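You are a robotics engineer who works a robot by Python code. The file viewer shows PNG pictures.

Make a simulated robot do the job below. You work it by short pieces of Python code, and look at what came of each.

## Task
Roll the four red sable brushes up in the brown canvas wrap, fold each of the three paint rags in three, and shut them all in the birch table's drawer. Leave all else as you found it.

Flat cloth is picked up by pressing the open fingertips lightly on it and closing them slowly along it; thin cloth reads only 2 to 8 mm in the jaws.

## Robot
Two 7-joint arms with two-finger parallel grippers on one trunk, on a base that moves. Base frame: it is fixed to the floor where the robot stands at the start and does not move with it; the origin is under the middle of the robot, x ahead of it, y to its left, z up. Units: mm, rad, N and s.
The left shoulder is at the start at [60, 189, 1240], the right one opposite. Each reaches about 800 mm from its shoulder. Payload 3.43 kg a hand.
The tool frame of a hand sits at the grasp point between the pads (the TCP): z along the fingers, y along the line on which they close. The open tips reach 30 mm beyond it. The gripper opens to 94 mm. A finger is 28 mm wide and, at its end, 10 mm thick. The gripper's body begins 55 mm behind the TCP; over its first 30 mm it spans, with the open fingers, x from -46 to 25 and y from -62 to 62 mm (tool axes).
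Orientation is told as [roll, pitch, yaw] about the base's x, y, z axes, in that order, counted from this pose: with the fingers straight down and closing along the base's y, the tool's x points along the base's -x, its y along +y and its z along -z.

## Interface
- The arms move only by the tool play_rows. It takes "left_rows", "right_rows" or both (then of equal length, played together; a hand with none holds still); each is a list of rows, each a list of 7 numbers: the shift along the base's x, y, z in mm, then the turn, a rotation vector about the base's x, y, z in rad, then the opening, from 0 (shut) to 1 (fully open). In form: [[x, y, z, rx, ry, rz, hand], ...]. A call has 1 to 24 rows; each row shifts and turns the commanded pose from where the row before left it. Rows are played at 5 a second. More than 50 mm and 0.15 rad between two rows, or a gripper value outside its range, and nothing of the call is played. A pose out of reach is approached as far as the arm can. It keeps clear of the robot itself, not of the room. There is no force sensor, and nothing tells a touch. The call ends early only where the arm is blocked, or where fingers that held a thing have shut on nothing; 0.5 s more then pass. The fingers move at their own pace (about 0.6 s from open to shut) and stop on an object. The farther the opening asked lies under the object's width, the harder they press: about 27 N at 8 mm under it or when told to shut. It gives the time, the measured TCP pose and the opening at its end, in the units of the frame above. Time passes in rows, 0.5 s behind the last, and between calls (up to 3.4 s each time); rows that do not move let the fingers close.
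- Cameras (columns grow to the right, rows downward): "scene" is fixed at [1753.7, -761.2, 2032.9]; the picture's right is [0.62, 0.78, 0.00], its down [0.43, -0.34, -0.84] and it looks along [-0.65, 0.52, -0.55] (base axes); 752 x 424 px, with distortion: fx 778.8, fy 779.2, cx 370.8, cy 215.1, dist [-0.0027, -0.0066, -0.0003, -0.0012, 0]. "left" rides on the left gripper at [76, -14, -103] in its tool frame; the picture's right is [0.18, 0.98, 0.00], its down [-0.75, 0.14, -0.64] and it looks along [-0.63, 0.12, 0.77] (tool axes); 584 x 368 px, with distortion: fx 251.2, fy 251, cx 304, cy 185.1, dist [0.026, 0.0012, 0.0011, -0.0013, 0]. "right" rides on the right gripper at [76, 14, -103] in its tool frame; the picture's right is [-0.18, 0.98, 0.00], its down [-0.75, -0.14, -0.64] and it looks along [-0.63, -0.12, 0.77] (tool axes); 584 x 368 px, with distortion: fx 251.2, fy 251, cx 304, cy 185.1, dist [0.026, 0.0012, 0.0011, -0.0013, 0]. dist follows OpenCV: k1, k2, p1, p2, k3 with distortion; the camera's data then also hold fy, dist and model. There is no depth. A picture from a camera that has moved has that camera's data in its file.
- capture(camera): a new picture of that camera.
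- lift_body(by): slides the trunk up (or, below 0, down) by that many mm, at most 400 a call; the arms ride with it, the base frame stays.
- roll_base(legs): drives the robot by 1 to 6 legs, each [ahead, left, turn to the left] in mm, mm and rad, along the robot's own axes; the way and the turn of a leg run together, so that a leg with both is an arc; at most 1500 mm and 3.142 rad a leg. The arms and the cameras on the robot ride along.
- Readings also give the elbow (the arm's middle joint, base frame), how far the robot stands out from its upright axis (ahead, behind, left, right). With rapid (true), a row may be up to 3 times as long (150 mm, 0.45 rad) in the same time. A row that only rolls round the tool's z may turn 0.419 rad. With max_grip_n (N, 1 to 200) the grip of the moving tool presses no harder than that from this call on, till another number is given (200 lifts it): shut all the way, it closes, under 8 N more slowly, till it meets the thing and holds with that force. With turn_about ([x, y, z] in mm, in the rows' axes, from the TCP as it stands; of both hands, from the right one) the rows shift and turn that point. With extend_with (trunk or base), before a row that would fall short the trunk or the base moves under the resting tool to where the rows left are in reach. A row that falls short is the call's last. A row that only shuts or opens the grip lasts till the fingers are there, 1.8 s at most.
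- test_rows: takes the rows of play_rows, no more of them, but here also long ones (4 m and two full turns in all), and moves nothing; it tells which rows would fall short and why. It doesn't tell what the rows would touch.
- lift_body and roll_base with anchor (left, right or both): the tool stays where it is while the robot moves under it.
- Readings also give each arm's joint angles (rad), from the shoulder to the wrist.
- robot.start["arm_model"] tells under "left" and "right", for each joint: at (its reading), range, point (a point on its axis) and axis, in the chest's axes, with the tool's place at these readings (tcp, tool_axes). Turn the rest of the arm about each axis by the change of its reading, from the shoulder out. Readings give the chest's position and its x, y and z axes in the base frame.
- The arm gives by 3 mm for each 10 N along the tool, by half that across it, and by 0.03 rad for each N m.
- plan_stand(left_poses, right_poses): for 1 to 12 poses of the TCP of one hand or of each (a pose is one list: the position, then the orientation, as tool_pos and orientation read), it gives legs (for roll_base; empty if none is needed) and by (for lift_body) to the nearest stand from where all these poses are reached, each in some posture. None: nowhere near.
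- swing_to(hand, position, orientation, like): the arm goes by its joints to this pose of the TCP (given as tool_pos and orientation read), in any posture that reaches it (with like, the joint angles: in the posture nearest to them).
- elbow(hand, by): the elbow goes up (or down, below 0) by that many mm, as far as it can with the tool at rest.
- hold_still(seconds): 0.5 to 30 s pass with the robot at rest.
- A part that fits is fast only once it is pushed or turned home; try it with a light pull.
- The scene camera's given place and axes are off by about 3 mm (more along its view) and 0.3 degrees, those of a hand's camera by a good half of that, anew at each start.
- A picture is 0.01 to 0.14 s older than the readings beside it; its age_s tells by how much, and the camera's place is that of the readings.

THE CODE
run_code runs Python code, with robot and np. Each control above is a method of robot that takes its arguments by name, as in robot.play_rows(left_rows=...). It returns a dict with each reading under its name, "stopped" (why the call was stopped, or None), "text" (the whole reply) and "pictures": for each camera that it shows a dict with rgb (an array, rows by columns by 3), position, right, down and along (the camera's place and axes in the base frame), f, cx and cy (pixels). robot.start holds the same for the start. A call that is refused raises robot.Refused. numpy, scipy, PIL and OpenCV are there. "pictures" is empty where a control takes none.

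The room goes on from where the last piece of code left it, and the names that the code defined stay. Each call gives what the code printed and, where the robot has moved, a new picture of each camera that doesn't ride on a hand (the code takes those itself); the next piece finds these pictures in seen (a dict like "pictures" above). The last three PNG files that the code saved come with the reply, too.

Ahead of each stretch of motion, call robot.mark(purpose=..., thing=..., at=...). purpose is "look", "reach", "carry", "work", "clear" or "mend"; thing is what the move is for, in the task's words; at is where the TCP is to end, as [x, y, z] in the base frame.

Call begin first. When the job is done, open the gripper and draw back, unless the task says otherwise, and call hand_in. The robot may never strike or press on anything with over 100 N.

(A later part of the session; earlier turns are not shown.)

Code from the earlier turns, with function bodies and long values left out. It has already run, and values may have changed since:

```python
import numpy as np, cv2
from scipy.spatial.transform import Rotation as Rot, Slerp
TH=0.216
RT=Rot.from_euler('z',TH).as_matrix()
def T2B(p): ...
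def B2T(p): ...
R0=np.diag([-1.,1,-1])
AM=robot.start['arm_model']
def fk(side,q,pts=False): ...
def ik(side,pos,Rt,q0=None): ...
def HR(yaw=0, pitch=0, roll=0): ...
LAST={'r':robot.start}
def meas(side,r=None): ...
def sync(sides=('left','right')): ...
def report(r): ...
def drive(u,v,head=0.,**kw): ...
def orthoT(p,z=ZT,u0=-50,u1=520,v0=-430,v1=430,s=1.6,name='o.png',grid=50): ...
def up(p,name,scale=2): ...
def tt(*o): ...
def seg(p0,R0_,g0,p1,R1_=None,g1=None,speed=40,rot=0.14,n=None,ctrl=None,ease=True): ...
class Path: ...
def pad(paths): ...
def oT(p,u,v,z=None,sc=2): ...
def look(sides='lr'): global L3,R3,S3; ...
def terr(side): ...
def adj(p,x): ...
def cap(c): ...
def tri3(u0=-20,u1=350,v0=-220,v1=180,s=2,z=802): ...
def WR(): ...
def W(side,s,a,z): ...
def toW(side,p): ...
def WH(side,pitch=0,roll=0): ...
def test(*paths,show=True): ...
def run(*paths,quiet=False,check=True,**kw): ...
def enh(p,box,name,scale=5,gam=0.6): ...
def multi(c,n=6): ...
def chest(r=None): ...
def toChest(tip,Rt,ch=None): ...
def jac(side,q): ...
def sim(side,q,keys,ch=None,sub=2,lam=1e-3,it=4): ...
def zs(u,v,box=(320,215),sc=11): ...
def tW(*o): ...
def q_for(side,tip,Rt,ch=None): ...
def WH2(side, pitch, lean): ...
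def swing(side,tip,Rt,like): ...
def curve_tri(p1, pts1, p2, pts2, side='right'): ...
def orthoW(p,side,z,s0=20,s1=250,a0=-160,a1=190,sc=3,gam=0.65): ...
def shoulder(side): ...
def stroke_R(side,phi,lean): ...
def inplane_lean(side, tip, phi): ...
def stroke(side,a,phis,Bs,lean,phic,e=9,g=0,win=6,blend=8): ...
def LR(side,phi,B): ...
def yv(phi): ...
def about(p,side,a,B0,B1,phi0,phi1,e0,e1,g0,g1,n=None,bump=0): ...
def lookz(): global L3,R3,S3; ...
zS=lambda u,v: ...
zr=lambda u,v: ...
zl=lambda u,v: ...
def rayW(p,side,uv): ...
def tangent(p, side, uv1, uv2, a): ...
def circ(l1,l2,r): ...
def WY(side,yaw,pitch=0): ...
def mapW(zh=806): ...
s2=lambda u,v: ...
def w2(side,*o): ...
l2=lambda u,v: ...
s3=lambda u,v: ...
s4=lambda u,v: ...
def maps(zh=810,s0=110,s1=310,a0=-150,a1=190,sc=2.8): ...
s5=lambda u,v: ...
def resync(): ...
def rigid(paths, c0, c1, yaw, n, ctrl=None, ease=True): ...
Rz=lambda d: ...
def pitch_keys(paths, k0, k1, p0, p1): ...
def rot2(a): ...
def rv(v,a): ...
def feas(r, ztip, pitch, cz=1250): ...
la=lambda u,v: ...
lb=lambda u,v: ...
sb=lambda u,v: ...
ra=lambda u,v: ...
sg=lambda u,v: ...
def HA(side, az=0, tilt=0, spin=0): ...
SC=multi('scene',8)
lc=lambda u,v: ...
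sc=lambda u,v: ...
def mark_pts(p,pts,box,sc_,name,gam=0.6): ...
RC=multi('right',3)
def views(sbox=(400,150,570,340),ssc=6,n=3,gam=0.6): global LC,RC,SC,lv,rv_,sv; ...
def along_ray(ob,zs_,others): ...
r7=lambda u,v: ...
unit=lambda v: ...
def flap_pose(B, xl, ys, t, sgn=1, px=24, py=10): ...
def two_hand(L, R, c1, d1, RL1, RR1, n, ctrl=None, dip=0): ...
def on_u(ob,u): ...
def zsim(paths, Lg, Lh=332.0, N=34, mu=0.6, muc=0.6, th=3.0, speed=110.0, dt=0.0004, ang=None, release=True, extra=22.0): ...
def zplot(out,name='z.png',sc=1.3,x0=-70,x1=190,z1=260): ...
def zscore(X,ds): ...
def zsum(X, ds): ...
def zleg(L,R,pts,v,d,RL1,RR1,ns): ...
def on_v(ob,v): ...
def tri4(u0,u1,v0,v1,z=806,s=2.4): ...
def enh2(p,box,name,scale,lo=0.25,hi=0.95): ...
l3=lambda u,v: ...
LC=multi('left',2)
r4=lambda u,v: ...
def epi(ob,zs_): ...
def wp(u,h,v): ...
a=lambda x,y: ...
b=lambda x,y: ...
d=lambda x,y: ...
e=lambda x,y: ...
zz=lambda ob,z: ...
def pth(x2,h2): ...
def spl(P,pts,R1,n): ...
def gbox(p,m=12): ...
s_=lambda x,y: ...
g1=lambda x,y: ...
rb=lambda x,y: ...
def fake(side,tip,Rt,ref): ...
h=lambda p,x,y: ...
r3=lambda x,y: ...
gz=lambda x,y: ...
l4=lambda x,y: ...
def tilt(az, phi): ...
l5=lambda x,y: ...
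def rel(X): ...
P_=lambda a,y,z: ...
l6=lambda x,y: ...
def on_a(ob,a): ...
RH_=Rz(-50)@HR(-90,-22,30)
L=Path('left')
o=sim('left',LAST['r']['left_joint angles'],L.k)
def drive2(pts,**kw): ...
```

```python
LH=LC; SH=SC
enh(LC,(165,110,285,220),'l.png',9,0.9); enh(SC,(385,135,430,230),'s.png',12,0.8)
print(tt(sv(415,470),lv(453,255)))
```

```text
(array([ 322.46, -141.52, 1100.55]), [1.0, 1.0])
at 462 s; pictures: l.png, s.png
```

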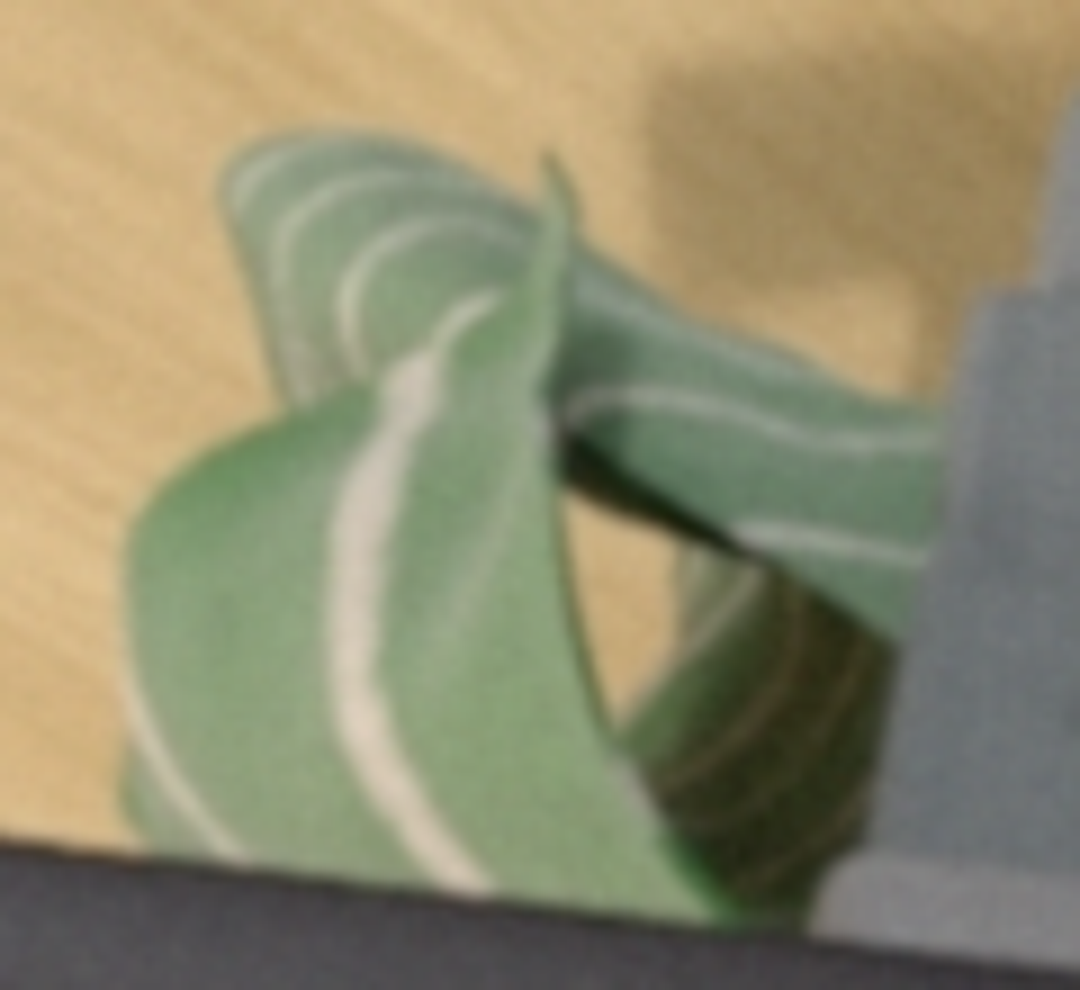

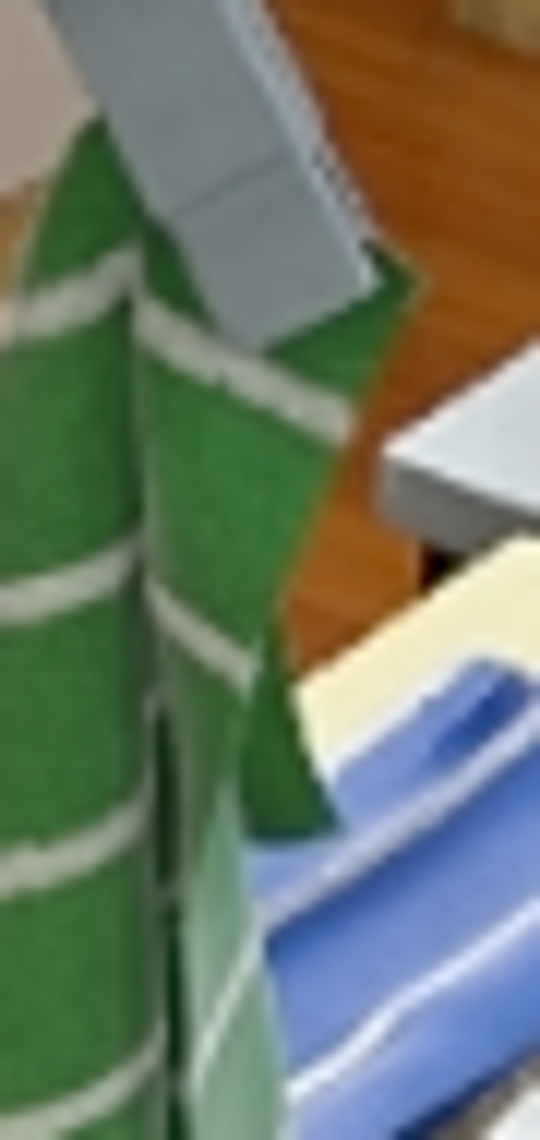

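```python
def lean(az,inp,outp):
    # az: azimuth (deg from +u to +v) of the tool's +x side; inp: lean in the cloth plane, outp: out of it
    return Rz(az-90)@HR(-90,outp,inp)
print(np.allclose(lean(40,30,-22),RH_))
for az,inp,outp,pos in ((15,58,12,[350,-130,1225]),(20,60,15,[360,-110,1225]),(5,62,18,[370,-130,1225]),(25,55,5,[350,-110,1225]),(10,68,20,[390,-110,1225])):
    Rt=lean(az,inp,outp); L=Path('left'); L.to(pos,Rt,n=10)
    o=sim('left',LAST['r']['left_joint angles'],L.k); print(az,inp,outp,Rt[:,2],o[4],o[-1])
```

```text
True
15 58 12 [ 0.75  0.42 -0.52] [-0.39  0.4   0.31  1.37 -0.94  0.62 -1.6   0.  ] [-0.44  0.41  0.43  1.33 -1.37  0.78 -1.37  0.  ]
20 60 15 [ 0.7   0.53 -0.48] [-0.39  0.44  0.3   1.33 -0.95  0.69 -1.56  0.  ] [-0.43  0.52  0.37  1.25 -1.34  0.91 -1.36  0.  ]
5 62 18 [ 0.81  0.38 -0.45] [-0.38  0.4   0.34  1.35 -1.03  0.58 -1.57  0.  ] [-0.42  0.41  0.5   1.29 -1.55  0.74 -1.29  0.  ]
25 55 5 [ 0.7   0.42 -0.57] [-0.36  0.4   0.29  1.37 -0.87  0.62 -1.64  0.  ] [-0.39  0.42  0.39  1.33 -1.25  0.77 -1.41  0.  ]
10 68 20 [ 0.8   0.49 -0.35] [-0.38  0.43  0.36  1.31 -1.11  0.64 -1.46  0.  ] [-0.41  0.53  0.48  1.19 -1.61  0.87 -1.18  0.  ]
at 462 s; pictures: none, as the robot has not moved
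```

```python
RH_=lean(12,62,15)
L=Path('left'); L.to([365,-125,1225],RH_,n=8); L.wait(4)
R=Path('right'); R.to([140,-275,1105],Rz(30)@HR(0,-48,0),g=44,n=12)
print(np.linalg.norm(np.array(R.rows())[:,3:6],axis=1).max())
print(sim('right',LAST['r']['right_joint angles'],R.k)[::2]); test(L,R)
```

```text
0.09347542498076376
[[ 0.29 -0.12  1.2   1.6   1.09  0.33 -2.77  0.  ]
 [ 0.25 -0.2   1.23  1.64  1.24  0.37 -2.7   0.  ]
 [ 0.17 -0.3   1.26  1.68  1.4   0.39 -2.61  0.  ]
 [ 0.06 -0.3   1.15  1.82  1.75  0.38 -2.68  0.  ]
 [-0.06 -0.3   1.07  1.92  2.11  0.39 -2.76  0.  ]
 [-0.18 -0.3   1.02  1.99  2.48  0.42 -2.85  0.  ]]
every row is in reach
at 463 s; pictures: scene
```

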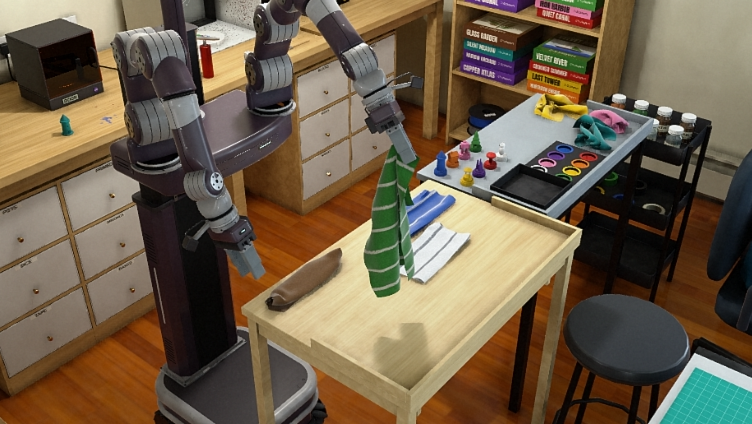

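```python
L=Path('left'); L.to([365,-125,1225],RH_,n=8)
robot.mark(purpose='work',thing='green paint rag',at=T2B(L.cur[0]-30*RH_[:,2]).tolist())
run(L,max_grip_n=18)
views((350,110,490,320),5)
```

```text
left tip [ 365.88 -125.69 1225.44] err [ 0.88 -0.69  0.44] 0.1deg gap 6.2 q [-0.44, 0.44, 0.46, 1.29, -1.49, 0.8, -1.28]
right tip [ 131.72 -463.16 1000.53] err [ 0.21 -0.43  0.8 ] 0.1deg gap 40.1 q [0.31, -0.09, 1.18, 1.6, 1.02, 0.31, -2.81]
t 464.7 stopped None chest z 1244.9
at 466 s; pictures: scene, s.png, r.png, l.png
```

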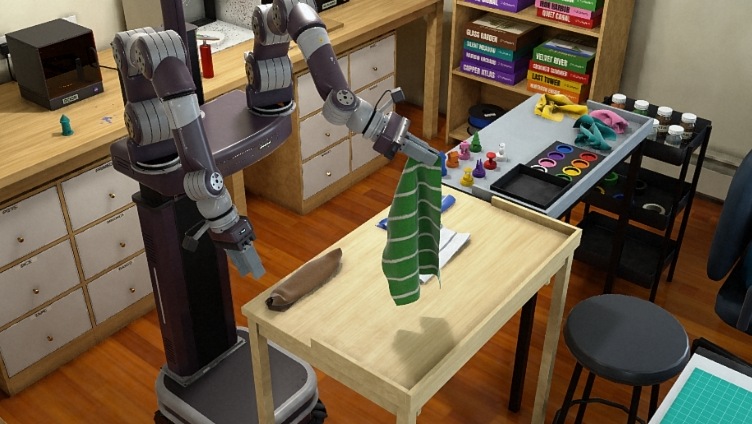

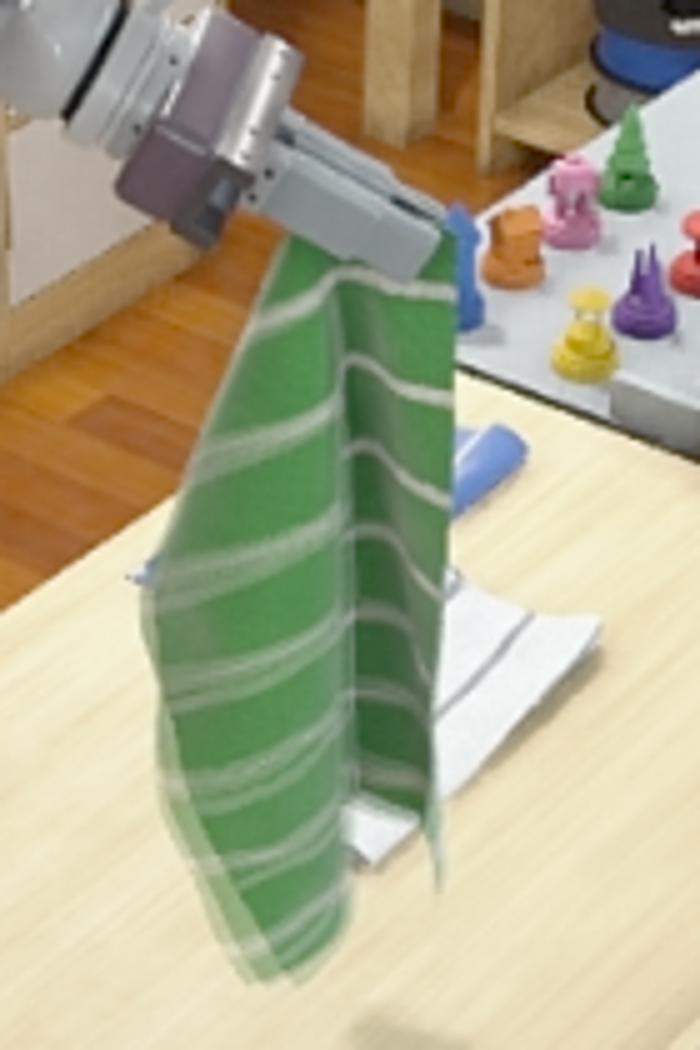

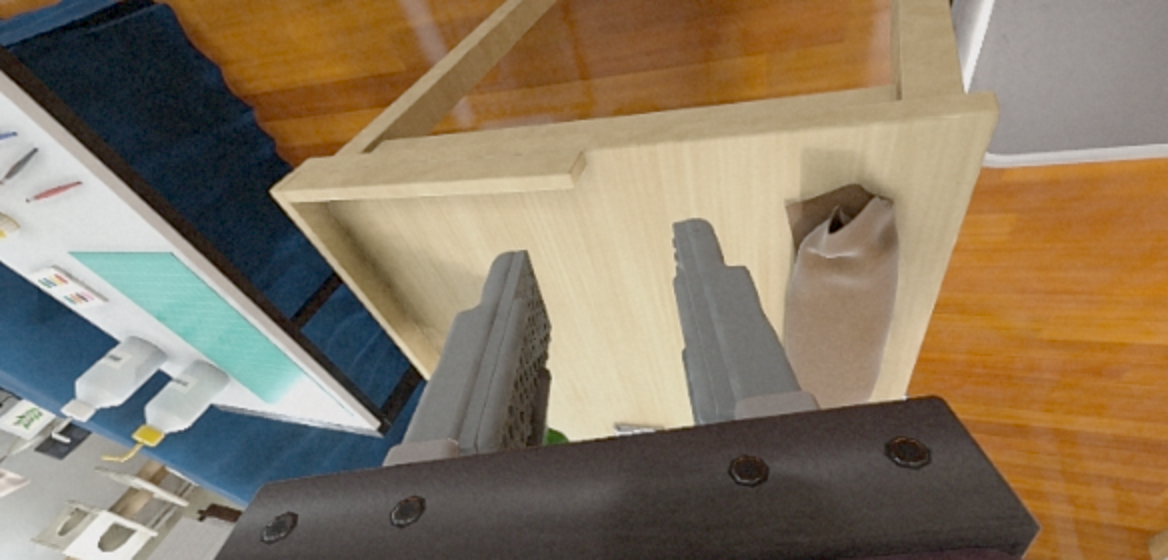

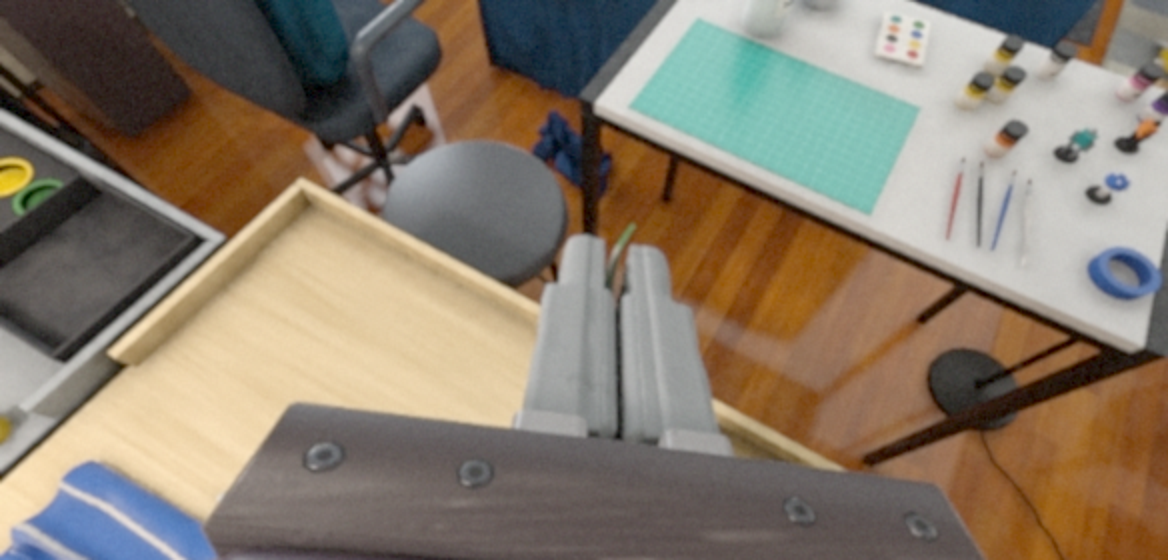

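```python
for pos,az,ph in (([185,-185,1065],12,42),([190,-170,1060],5,38),([200,-200,1060],20,35)):
    R=Path('right'); R.to(pos,Rz(az)@HR(0,-ph,0),g=44,n=14)
    o=sim('right',LAST['r']['right_joint angles'],R.k); print(o[[3,7,10,13]],np.abs(np.diff(o[:,:7],axis=0)).max(0),np.linalg.norm(np.array(R.rows())[:,3:6],axis=1).max())
```

```text
[[ 0.1  -0.24  1.3   1.6   1.4   0.25 -2.61  0.  ]
 [-0.24 -0.31  1.37  1.54  2.2   0.09 -2.73  0.  ]
 [-0.48 -0.28  1.39  1.41 -1.95  0.12  1.89  0.  ]
 [-0.65 -0.13  1.28  1.35 -1.7   0.3   2.05  0.  ]] [0.09 0.05 0.04 0.08 4.17 0.11 4.33] 0.09626608889532076
[[ 0.06 -0.23  1.29  1.61  1.41  0.21 -2.56  0.  ]
 [-0.31 -0.29  1.37  1.48  1.81 -0.02 -2.22  0.  ]
 [-0.55 -0.24  1.43  1.25  2.02 -0.23 -1.95  0.  ]
 [-0.7  -0.13  1.46  1.    2.13 -0.44 -1.66  0.  ]] [0.1  0.05 0.03 0.09 0.1  0.07 0.1 ] 0.10327778458846414
[[ 0.1  -0.12  1.17  1.64  1.28  0.25 -2.54  0.  ]
 [-0.19 -0.09  1.1   1.62  1.57  0.12 -2.22  0.  ]
 [-0.38 -0.03  1.05  1.55  1.78  0.01 -2.    0.  ]
 [-0.51  0.01  1.07  1.42  1.95 -0.1  -1.81  0.  ]] [0.08 0.02 0.02 0.05 0.07 0.04 0.08] 0.08612779728577118
at 466 s; pictures: none, as the robot has not moved
```

```python
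R=Path('right'); R.to([185,-170,1065],Rz(5)@HR(0,-38,0),g=44,n=14)
robot.mark(purpose='reach',thing='green paint rag, free corner',at=T2B(np.array([290,-90,1060.])).tolist())
run(R)
views((350,110,490,320),4); RJ=RC; SJ=SC
```

```text
left tip [ 365.04 -124.69 1226.18] err [0.04 0.31 1.18] 0.2deg gap 6.2 q [-0.44, 0.43, 0.46, 1.29, -1.48, 0.8, -1.28]
right tip [ 185.53 -169.94 1065.74] err [0.53 0.06 0.74] 0.3deg gap 43.2 q [-0.71, -0.07, 1.27, 1.21, 1.98, -0.41, -1.5]
t 469.5 stopped None chest z 1245.2
at 470 s; pictures: scene, s.png, r.png, l.png
```

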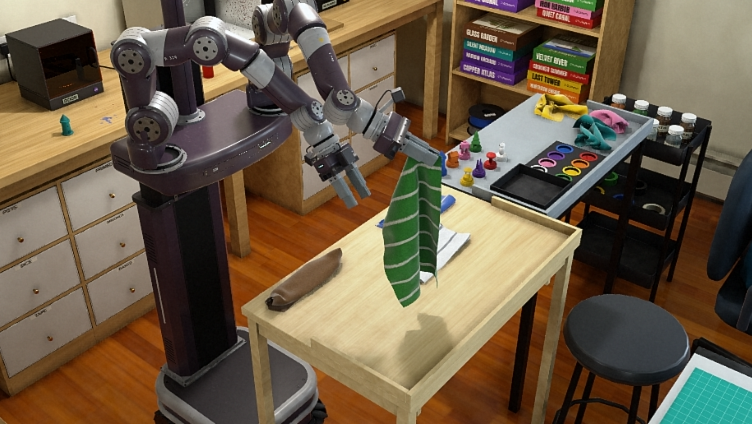

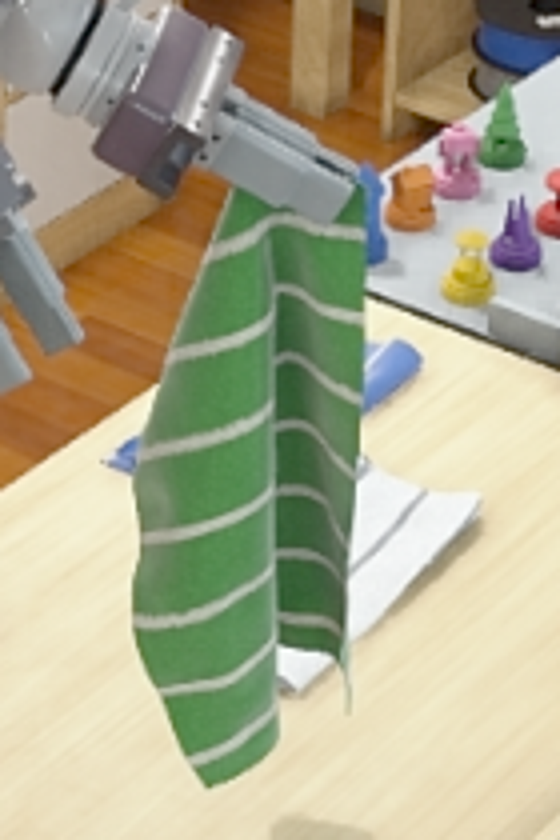

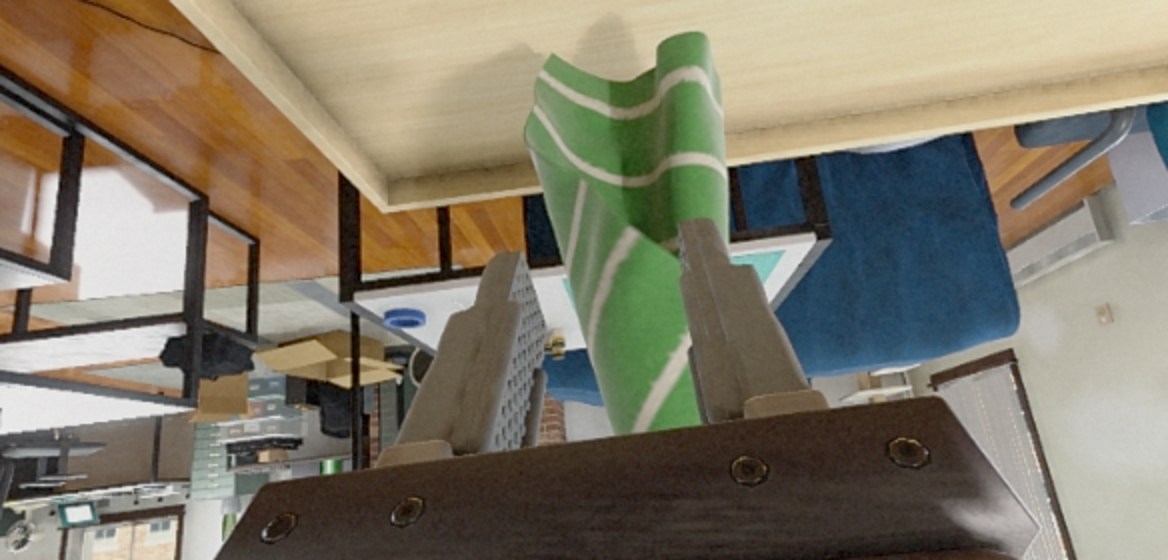

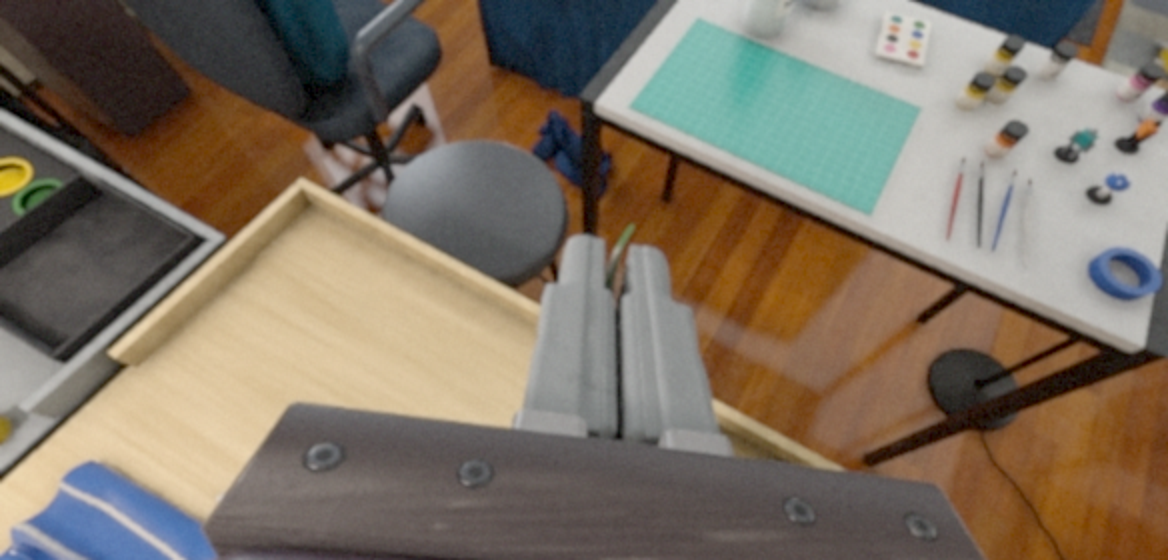

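```python
R=Path('right'); R.to([190,-95,1085],Rz(-6)@HR(0,-42,0),g=56,n=5)
print(sim('right',LAST['r']['right_joint angles'],R.k)[-1])
if test(R): run(R)
RK=multi('right',3); SK=multi('scene',3)
enh(RK,(220,0,400,220),'r.png',5,0.7); enh(RJ,(220,0,400,220),'a.png',5,0.7)
```

```text
[-0.9   0.23  1.1   0.94  2.12 -0.73 -1.38  0.  ]
every row is in reach
left tip [ 365.   -124.12 1225.97] err [-0.    0.88  0.97] 0.2deg gap 6.2 q [-0.44, 0.43, 0.46, 1.29, -1.48, 0.8, -1.28]
right tip [ 190.27  -94.62 1085.67] err [0.27 0.38 0.67] 0.3deg gap 56.2 q [-0.9, 0.22, 1.08, 0.97, 2.1, -0.73, -1.36]
t 472.4 stopped None chest z 1245.3
at 472 s; pictures: scene, r.png, a.png
```

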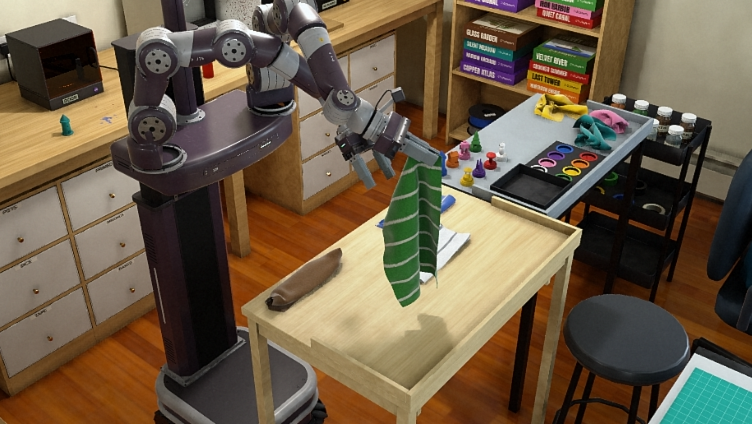

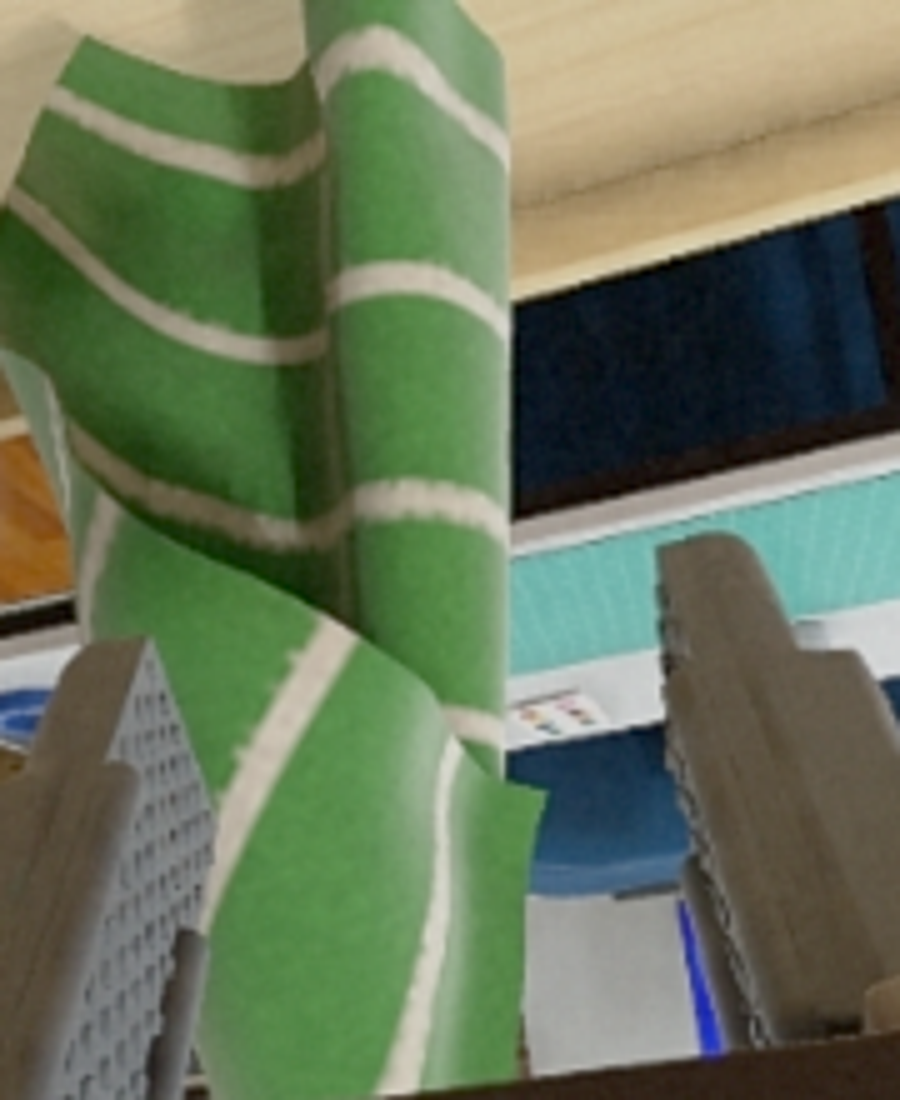

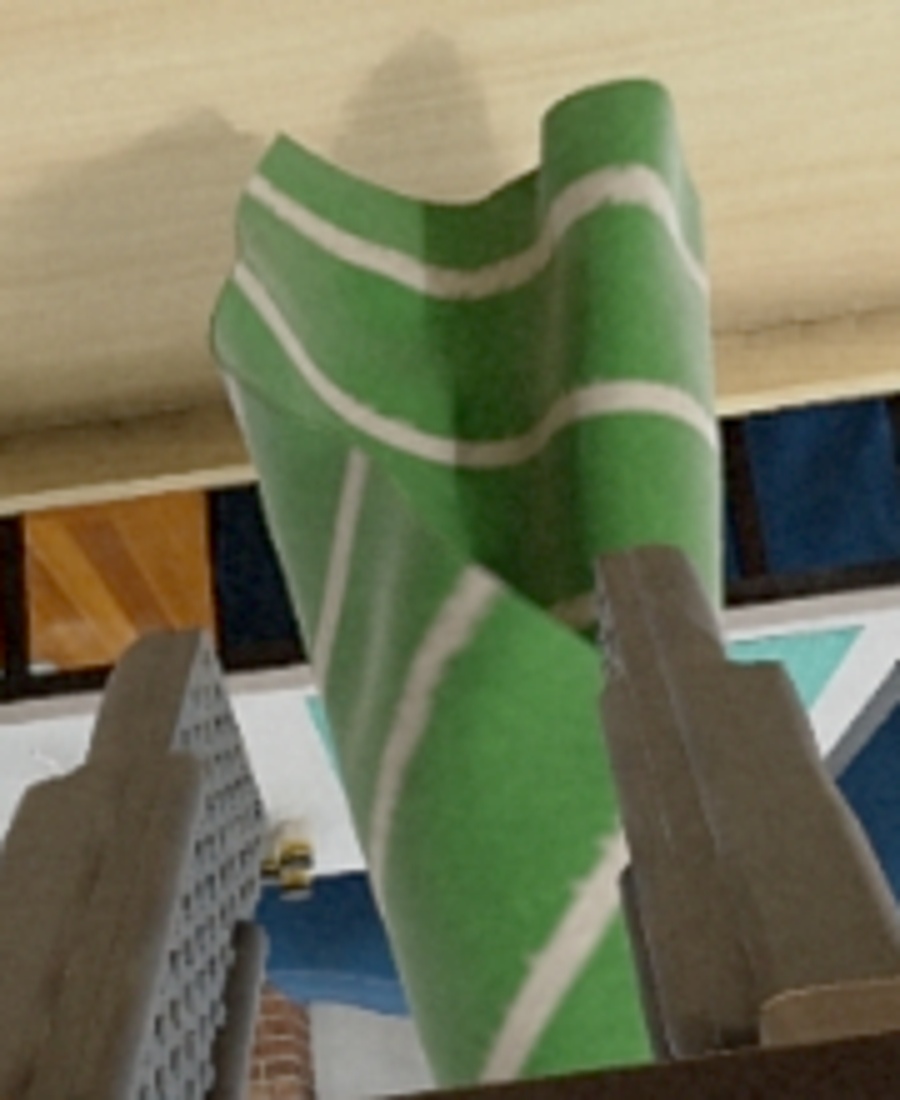

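```python
k_=lambda x,y:(RK,220+x/5-.5,y/5-.5); j_=lambda x,y:(RJ,220+x/5-.5,y/5-.5)
S3,e3=tt(k_(112,502),j_(482,574)); print('s3',S3,e3)
print('s4',tt(k_(48,385),j_(358,452)))
print('s6',tt(k_(10,195),j_(238,268)),'s7',tt(k_(52,95),j_(253,182)),'low',tt(k_(87,35),j_(282,132)))
def on_sphere(ob,C,r):
    A=on_u(ob,200); B=on_u(ob,300); d_=unit(B-A); b=(A-C)@d_; c=(A-C)@(A-C)-r*r; D=b*b-c
    return [(A+d_*(-b+sg*np.sqrt(max(D,0)))).round(0) for sg in (-1,1)],D
c2,D=on_sphere(k_(342,630),S3,48.5); print('s2',c2,D)
for S2 in c2:
    c1,D=on_sphere(k_(450,740),S2,47.5); print(' s1',c1)
    for S1 in c1: print('  C',on_sphere(k_(545,793),S1,29.5)[0])
Lt,Rl=meas('left'); ex=Lt-55*Rl[:,2]-14*Rl[:,0]; print('exit',ex)
print('corner by short edge',on_sphere(k_(545,793),ex,170)[0],on_sphere(k_(545,793),ex,160)[0])
print('s2 line',[tt(k_(225,850),j_(x,y)) for x,y in ((610,860),(560,945),(500,1060))])
```

```text
s3 [ 243.34 -157.12 1019.59] [0.2, 0.2]
s4 (array([ 261.45, -176.98,  981.24]), [0.3, 0.3])
s6 (array([ 299.31, -202.06,  903.78]), [0.0, 0.0]) s7 (array([ 320.36, -198.92,  860.46]), [0.2, 0.2]) low (array([ 327.44, -190.65,  839.41]), [0.2, 0.2])
s2 [array([ 251., -119., 1049.]), array([ 275., -126., 1039.])] 185.74136536865808
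 s1 [array([ 223.,  -98., 1081.]), array([ 297., -111., 1058.])]
  C [array([ 203.,  -83., 1096.]), array([ 251.,  -88., 1084.])]
  C [array([ 284.,  -92., 1076.]), array([ 321.,  -96., 1067.])]
 s1 [array([ 251., -103., 1073.]), array([ 320., -116., 1051.])]
  C [array([ 233.,  -86., 1089.]), array([ 278.,  -91., 1078.])]
  C [array([ 311.,  -95., 1070.]), array([ 341.,  -98., 1062.])]
exit [ 315.64 -149.13 1238.6 ]
corner by short edge [array([ 282.,  -92., 1077.]), array([ 282.,  -92., 1077.])] [array([ 282.,  -92., 1077.]), array([ 282.,  -92., 1077.])]
s2 line [(array([ 241.72, -142.55, 1080.12]), [6.5, 6.5]), (array([ 264.49, -150.67, 1081.61]), [0.3, 0.3]), (array([ 280.27, -159.97, 1088.52]), [11.5, 11.5])]
at 472 s; pictures: none, as the robot has not moved
```

```python
print(robot.start['text'][:1500])
def pose6(tip,Rt):
    Rb=RT@Rt if RT.shape==(3,3) else None
    tcp=T2B(np.array(tip)-30*Rt[:,2]); e=Rot.from_matrix(Rb@R0.T).as_euler('xyz'); return tcp.tolist()+e.tolist()
print(pose6(*meas('left')),LAST['r']['left_tool_pos'],LAST['r']['left_orientation'])
for z in (1300,1450,1600):
    try: print(z,robot.plan_stand(left_poses=[pose6([250,-100,z],HR(0,0,0))])['text'][:300])
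    except Exception as e_: print(z,e_)
```

```text
time: 0.0
left_tool_pos: [306.7, 444.4, 981.0]
left_orientation: [0.004, -0.004, -0.004]
left_finger_gap: 94.1
left_joint angles: [0.801, 0.562, 0.415, 1.85, -0.002, 0.305, -0.805]
left_elbow: [223.9, 358.0, 1434.0]
right_tool_pos: [342.5, 53.7, 962.2]
right_orientation: [0.0, 0.003, 0.002]
right_finger_gap: 94.1
right_joint angles: [-0.707, 0.651, 0.41, 1.756, 0.009, 0.325, 0.696]
right_elbow: [251.1, -25.0, 1413.8]
trunk travel left (down, up): [-812.0, 178.0]
robot x, y, heading: [1.7, 1.3, 0.001]
stands out: [400.0, 230.0, 500.0, 280.0]
chest position: [1.6, 1.9, 1239.4]
chest axes: [[1.0, 0.0, -0.0013], [0.0, 1.0, -0.0016], [0.0013, 0.0016, 1.0]]
[669.0, 245.39999999999998, 1239.6, -0.2549999999999999, 1.0819999999999999, -2.7099999999999995] [669.0, 245.4, 1239.6] [-0.255, 1.082, -2.71]
1300 legs: [[75.0, 75.0, 0.0], [0.0, 0.0, -1.047]]
by: 100.0
1450 legs: None
by: None
1600 legs: None
by: None
at 472 s; pictures: scene
```

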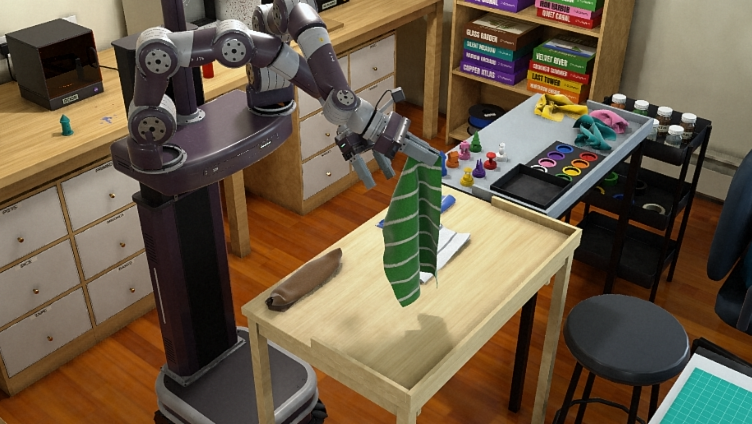

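```python
from scipy.optimize import least_squares
def chain(side,q):
    A=AM[side]; P=np.array(A['point'],float); X=np.array(A['axis'],float); dq=np.array(q)-np.array(A['at'])
    Rm=np.eye(3); t=np.zeros(3); out=[]
    for i in range(7):
        out.append(Rm@P[i]+t); Ri=Rot.from_rotvec(X[i]*dq[i]).as_matrix(); t=t+Rm@(P[i]-Ri@P[i]); Rm=Rm@Ri
    out.append(Rm@np.array(A['tcp'])+t); return np.array(out)
print(chain('left',LAST['r']['left_joint angles']).round(0)); print(chain('right',LAST['r']['right_joint angles']).round(0))
```

```text
[[ 58. 187. -99.]
 [ 58. 187.   1.]
 [119. 158. 145.]
 [250.  97. 217.]
 [333.  58. 196.]
 [469.  -5.  89.]
 [524.  25.  58.]
 [630.  83.  -3.]]
[[  58. -191. -100.]
 [  58. -191.    0.]
 [  80. -164.  155.]
 [ 180.  -36.  164.]
 [ 235.   33.  135.]
 [ 322.  144.   16.]
 [ 369.  138.  -36.]
 [ 459.  128. -136.]]
at 472 s; pictures: none, as the robot has not moved
```

```python
def ik(side,tip,Rt,q0,dz=0.):
    pc,Rc=toChest(np.array(tip,float)-[0,0,dz],Rt); lo,hi=np.array(AM[side]['range']).T; lo=lo+0.04; hi=hi-0.04; q0=np.clip(q0,lo+1e-3,hi-1e-3)
    def f(q):
        p,Rq=fk(side,q); return np.r_[(p-pc)/3,Rot.from_matrix(Rq@Rc.T).as_rotvec()*100,0.3*(q-q0)]
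    r=least_squares(f,q0,bounds=(lo,hi)); return r.x,np.linalg.norm(r.fun[:6])
def armdist(ql,qr):
    def pts(side,q):
        c=chain(side,q)[2:]; p,Rq=fk(side,q); c=np.vstack([c[:-1],p-55*Rq[:,2]])
        return np.vstack([np.linspace(a,b,8) for a,b in zip(c[:-1],c[1:])]+[[p+76*Rq[:,0]-103*Rq[:,2]]])
    A=pts('left',ql); B=pts('right',qr); return np.linalg.norm(A[:,None]-B[None],axis=2).min()
ql0=np.array(LAST['r']['left_joint angles']); qr0=np.array(LAST['r']['right_joint angles'])
print('now',armdist(ql0,qr0))
for pos in ([290,-170,1215],[290,-100,1215],[340,-130,1215]):
  for az,inp,outp in ((140,20,-22),(150,10,-22),(165,5,-18),(175,0,-12)):
    Rl=lean(az,inp,outp); ql,el=ik('left',pos,Rl,[-0.3,0.7,0.3,1.2,-0.9,0.8,0.6],165)
    C=np.array(pos)+Rz(az)@np.array([8,26,-125.])
    row=[]
    for aR in (az-180+25,):
        Rr=Rz(aR)@HR(0,-55,0); qr,er=ik('right',C+22*Rr[:,2],Rr,qr0,165)
        print(pos,az,inp,outp,'L',ql,round(el,1),'R',aR,qr,round(er,1),'d',round(armdist(ql,qr)))
```

```text
now 100.53751321432831
[290, -170, 1215] 140 20 -22 L [-0.42  1.07 -0.22  1.46 -0.55  0.92 -0.03] 23.7 R -15 [-0.69  0.84  1.21  0.46  1.5  -0.74 -0.79] 0.0 d 139
[290, -170, 1215] 150 10 -22 L [-0.41  1.06 -0.21  1.42 -0.49  0.92  0.13] 15.6 R -5 [-0.63  0.74  1.41  0.37  1.27 -0.61 -0.74] 0.0 d 143
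[290, -170, 1215] 165 5 -18 L [-0.37  1.06 -0.21  1.4  -0.37  0.92  0.3 ] 15.4 R 10 [-0.52  0.65  1.62  0.24  0.79 -0.41 -0.55] 0.0 d 146
[290, -170, 1215] 175 0 -12 L [-0.34  1.05 -0.21  1.37 -0.25  0.92  0.38] 9.7 R 20 [-0.43  0.69  1.26  0.76  0.14 -0.53 -0.07] 0.0 d 146
[290, -100, 1215] 140 20 -22 L [-0.31  1.05 -0.21  1.49 -0.59  0.92 -0.11] 17.1 R -15 [-0.81  1.07  0.9   0.44  1.69 -0.81 -0.93] 0.0 d 152
[290, -100, 1215] 150 10 -22 L [-0.29  1.04 -0.21  1.45 -0.51  0.92  0.04] 9.4 R -5 [-0.76  0.94  1.11  0.4   1.49 -0.67 -0.88] 0.0 d 155
[290, -100, 1215] 165 5 -18 L [-0.26  1.04 -0.21  1.43 -0.39  0.92  0.2 ] 10.1 R 10 [-0.66  0.83  1.43  0.15  1.19 -0.43 -0.86] 0.0 d 156
[290, -100, 1215] 175 0 -12 L [-0.21  1.03 -0.21  1.4  -0.26  0.92  0.27] 5.4 R 20 [-0.58  0.8   1.52  0.07  0.78 -0.28 -0.63] 0.0 d 165
[340, -130, 1215] 140 20 -22 L [-0.33  1.13 -0.22  1.32 -0.57  0.92 -0.14] 26.7 R -15 [-0.69  1.16  0.81  0.4   1.67 -0.74 -1.02] 0.0 d 137
[340, -130, 1215] 150 10 -22 L [-0.31  1.13 -0.22  1.28 -0.49  0.92  0.01] 19.2 R -5 [-0.64  1.03  1.03  0.33  1.47 -0.58 -0.97] 0.0 d 138
[340, -130, 1215] 165 5 -18 L [-0.28  1.12 -0.22  1.27 -0.37  0.92  0.19] 19.9 R 10 [-0.54  0.95  1.31  0.07  1.2  -0.33 -0.96] 0.0 d 140
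[340, -130, 1215] 175 0 -12 L [-0.24  1.12 -0.21  1.24 -0.25  0.92  0.28] 15.2 R 20 [-0.46  0.93  1.35  0.07  0.56 -0.19 -0.48] 0.0 d 150
at 472 s; pictures: none, as the robot has not moved
```

```python
for pos in ([190,-190,1215],[200,-120,1215],[230,-150,1215],[150,-200,1215]):
  for az,inp,outp in ((140,18,-20),(150,8,-20),(165,0,-15),(175,-8,-10)):
    Rl=lean(az,inp,outp); ql,el=ik('left',pos,Rl,[-0.3,0.7,0.3,1.2,-0.9,0.8,0.6],165)
    C=np.array(pos)+Rz(az)@np.array([8,26,-125.])
    aR=az-180+25
    Rr=Rz(aR)@HR(0,-55,0); qr,er=ik('right',C+22*Rr[:,2],Rr,qr0,165); qp,ep=ik('right',C-60*Rr[:,2],Rr,qr,165)
    print(pos,az,inp,outp,'L',ql,round(el,1),'R',aR,qr,round(er,1),round(ep,1),'d',round(armdist(ql,qr)),round(armdist(ql,qp)))
```

```text
[190, -190, 1215] 140 18 -20 L [-0.54  0.93 -0.21  1.71 -0.49  0.92  0.1 ] 11.4 R -15 [-0.84  0.5   1.58  0.63  1.45 -0.83 -0.54] 0.0 0.0 d 152 130
[190, -190, 1215] 150 8 -20 L [-0.53  0.92 -0.21  1.69 -0.44  0.92  0.27] 2.3 R -5 [-0.77  0.42  1.62  0.75  1.12 -0.77 -0.39] 0.0 0.0 d 149 147
[190, -190, 1215] 165 0 -15 L [-0.49  0.61  0.34  1.4  -0.33  0.88  0.44] 0.0 R 10 [-0.63  0.36  1.62  0.91  0.58 -0.74 -0.17] 0.0 0.0 d 140 172
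[190, -190, 1215] 175 -8 -10 L [-0.46  0.51  0.39  1.5  -0.33  0.7   0.63] 0.0 R 20 [-0.51  0.37  1.56  1.    0.21 -0.76 -0.05] 0.0 0.0 d 128 161
[200, -120, 1215] 140 18 -20 L [-0.41  0.91 -0.21  1.74 -0.53  0.92  0.01] 5.4 R -15 [-0.93  0.74  1.28  0.57  1.63 -0.87 -0.68] 0.0 0.0 d 161 115
[200, -120, 1215] 150 8 -20 L [-0.39  0.61  0.34  1.44 -0.47  0.9   0.15] 0.0 R -5 [-0.89  0.62  1.47  0.54  1.4  -0.76 -0.63] 0.0 0.0 d 162 172
[200, -120, 1215] 165 0 -15 L [-0.33  0.55  0.36  1.48 -0.37  0.8   0.33] 0.0 R 10 [-0.78  0.49  1.62  0.58  0.93 -0.63 -0.44] 0.0 0.0 d 156 172
[200, -120, 1215] 175 -8 -10 L [-0.3   0.46  0.41  1.58 -0.34  0.62  0.49] 0.0 R 20 [-0.68  0.45  1.62  0.66  0.52 -0.59 -0.24] 0.0 0.0 d 146 161
[230, -150, 1215] 140 18 -20 L [-0.43  0.97 -0.21  1.63 -0.51  0.92  0.  ] 11.9 R -15 [-0.83  0.72  1.33  0.55  1.54 -0.82 -0.68] 0.0 0.0 d 156 125
[230, -150, 1215] 150 8 -20 L [-0.42  0.96 -0.21  1.6  -0.46  0.92  0.16] 3.1 R -5 [-0.77  0.6   1.52  0.49  1.31 -0.7  -0.64] 0.0 0.0 d 160 150
[230, -150, 1215] 165 0 -15 L [-0.37  0.68  0.3   1.3  -0.33  0.91  0.32] 0.0 R 10 [-0.65  0.5   1.62  0.56  0.78 -0.58 -0.4 ] 0.0 0.0 d 158 172
[230, -150, 1215] 175 -8 -10 L [-0.34  0.58  0.36  1.41 -0.31  0.72  0.49] 0.0 R 20 [-0.56  0.49  1.55  0.71  0.33 -0.58 -0.15] 0.0 0.0 d 145 161
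[150, -200, 1215] 140 18 -20 L [-0.61  0.89 -0.21  1.81 -0.47  0.92  0.17] 8.3 R -15 [-0.91  0.4   1.62  0.8   1.43 -0.87 -0.4 ] 0.0 0.0 d 148 125
[150, -200, 1215] 150 8 -20 L [-0.6   0.69  0.13  1.61 -0.43  0.92  0.34] 0.0 R -5 [-0.85  0.34  1.62  0.95  1.1  -0.84 -0.25] 0.0 0.0 d 141 157
[150, -200, 1215] 165 0 -15 L [-0.55  0.51  0.39  1.53 -0.34  0.83  0.53] 0.0 R 10 [-0.69  0.3   1.62  1.1   0.58 -0.85 -0.08] 0.0 0.0 d 127 172
[150, -200, 1215] 175 -8 -10 L [-0.53  0.41  0.44  1.63 -0.36  0.65  0.74] 0.0 R 20 [-0.56  0.29  1.62  1.14  0.24 -0.87 -0.03] 0.0 0.0 d 117 161
at 472 s; pictures: none, as the robot has not moved
```

```python
def leanv(az,fa,ph):
    z=np.array([np.sin(np.radians(ph))*np.cos(np.radians(fa)),np.sin(np.radians(ph))*np.sin(np.radians(fa)),-np.cos(np.radians(ph))])
    ax=np.cross([0,0,-1.],z); return Rot.from_rotvec(unit(ax)*np.radians(ph)).as_matrix()@lean(az,0,0)
for pos in ([300,-170,1212],[300,-110,1212],[340,-150,1212]):
  for az,fa,ph in ((125,15,30),(140,10,28),(155,5,26),(140,25,34)):
    Rl=leanv(az,fa,ph); ql,el=ik('left',pos,Rl,[-0.3,0.7,0.3,1.2,-0.9,0.8,0.6],0)
    C=np.array(pos)+Rz(az)@np.array([42,30,-108.])
    aR=az-180+28
    Rr=Rz(aR)@HR(0,-55,0); qr,er=ik('right',C+22*Rr[:,2],Rr,qr0,0); qp,ep=ik('right',C-60*Rr[:,2],Rr,qr,0)
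    print(pos,az,fa,ph,'L',ql,round(el,1),'R',aR,qr,round(er,1),round(ep,1),'d',round(armdist(ql,qr)),round(armdist(ql,qp)))
```

```text
[300, -170, 1212] 125 15 30 L [-0.38  0.44  0.19  1.37 -0.45  0.75 -0.32] 0.0 R -27 [-0.8   0.5   0.99  0.74  1.95 -1.01 -1.12] 0.0 0.0 d 136 121
[300, -170, 1212] 140 10 28 L [-0.35  0.43  0.21  1.35 -0.35  0.75 -0.15] 0.0 R -12 [-0.74  0.22  1.25  0.84  1.73 -0.75 -1.1 ] 0.0 0.0 d 128 128
[300, -170, 1212] 155 5 26 L [-0.32  0.43  0.21  1.33 -0.25  0.77  0.03] 0.0 R 3 [-0.63 -0.04  1.54  0.79  1.52 -0.47 -1.14] 0.0 0.0 d 131 131
[300, -170, 1212] 140 25 34 L [-0.43  0.45  0.21  1.35 -0.62  0.81  0.09] 0.0 R -12 [-0.74  0.22  1.25  0.84  1.73 -0.75 -1.1 ] 0.0 0.0 d 123 124
[300, -110, 1212] 125 15 30 L [-0.25  0.37  0.21  1.46 -0.4   0.67 -0.46] 0.0 R -27 [-0.88  0.74  0.77  0.61  2.03 -1.11 -1.2 ] 0.0 0.0 d 136 128
[300, -110, 1212] 140 10 28 L [-0.22  0.37  0.23  1.43 -0.28  0.68 -0.31] 0.0 R -12 [-0.84  0.44  1.06  0.74  1.84 -0.83 -1.18] 0.0 0.0 d 128 128
[300, -110, 1212] 155 5 26 L [-0.19  0.37  0.24  1.39 -0.18  0.71 -0.14] 0.0 R 3 [-0.75  0.19  1.32  0.76  1.63 -0.56 -1.18] 0.0 0.0 d 131 131
[300, -110, 1212] 140 25 34 L [-0.31  0.38  0.23  1.46 -0.61  0.71 -0.  ] 0.0 R -12 [-0.84  0.44  1.06  0.74  1.84 -0.83 -1.18] 0.0 0.0 d 123 124
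[340, -150, 1212] 125 15 30 L [-0.31  0.56  0.15  1.21 -0.38  0.8  -0.45] 0.0 R -27 [-0.77  0.73  0.79  0.61  2.   -1.03 -1.24] 0.0 0.0 d 136 111
[340, -150, 1212] 140 10 28 L [-0.28  0.56  0.16  1.19 -0.29  0.81 -0.27] 0.0 R -12 [-0.72  0.44  1.07  0.72  1.8  -0.74 -1.22] 0.0 0.0 d 128 128
[340, -150, 1212] 155 5 26 L [-0.26  0.56  0.17  1.16 -0.2   0.83 -0.08] 0.0 R 3 [-0.62  0.21  1.35  0.7   1.6  -0.46 -1.25] 0.0 0.0 d 131 131
[340, -150, 1212] 140 25 34 L [-0.36  0.57  0.16  1.21 -0.56  0.84 -0.04] 0.0 R -12 [-0.72  0.44  1.07  0.72  1.8  -0.74 -1.22] 0.0 0.0 d 123 123
at 472 s; pictures: none, as the robot has not moved
```

```python
RH_=leanv(145,22,32)
L=Path('left'); L.to([335,-140,1220],leanv(75,25,42),n=10,ease=False); L.to([312,-158,1214],RH_,n=11)
R=Path('right'); R.to([160,-170,1120],Rz(-3)@HR(0,-48,0),g=50,n=8); R.wait(13)
ol=sim('left',LAST['r']['left_joint angles'],L.k); orr=sim('right',LAST['r']['right_joint angles'],R.k)
print(ol[::4],orr[[3,7]],[round(armdist(a[:7],b[:7])) for a,b in zip(ol,orr)],np.linalg.norm(np.array(L.rows())[:,3:6],axis=1).max())
test(L,R)
```

```text
[[-0.44  0.44  0.45  1.27 -1.41  0.8  -1.25  0.  ]
 [-0.43  0.44  0.4   1.24 -1.12  0.8  -1.13  0.  ]
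 [-0.4   0.41  0.38  1.24 -0.86  0.76 -0.99  0.  ]
 [-0.39  0.41  0.38  1.2  -0.72  0.8  -0.69  0.  ]
 [-0.39  0.4   0.4   1.17 -0.61  0.84 -0.33  0.  ]
 [-0.38  0.37  0.42  1.15 -0.51  0.84  0.04  0.  ]] [[-0.89 -0.01  1.22  1.11  1.97 -0.69 -1.26  0.  ]
 [-0.86 -0.26  1.35  1.26  1.84 -0.66 -1.18  0.  ]] [104, 109, 116, 122, 131, 139, 146, 155, 158, 161, 160, 159, 159, 159, 158, 159, 159, 160, 161, 162, 160] 0.11301473473078448
every row is in reach
at 472 s; pictures: scene
```

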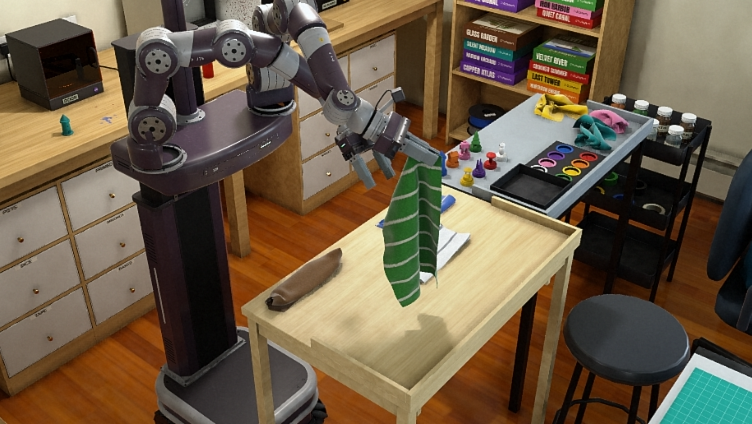

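```python
robot.mark(purpose='work',thing='green paint rag (turn its free corner to the right hand)',at=T2B(L.cur[0]-30*RH_[:,2]).tolist())
run(L,R,max_grip_n=18)
views((330,110,470,320),5); RM=RC; SM=SC; LM=LC
```

```text
left tip [ 311.83 -158.27 1215.67] err [-0.17 -0.27  1.67] 0.1deg gap 6.0 q [-0.38, 0.37, 0.42, 1.15, -0.52, 0.84, 0.04]
right tip [ 160.03 -170.78 1120.53] err [ 0.03 -0.78  0.53] 0.1deg gap 50.2 q [-0.86, -0.24, 1.31, 1.3, 1.81, -0.66, -1.15]
t 477.5 stopped None chest z 1247.3
at 479 s; pictures: scene, s.png, r.png, l.png
```

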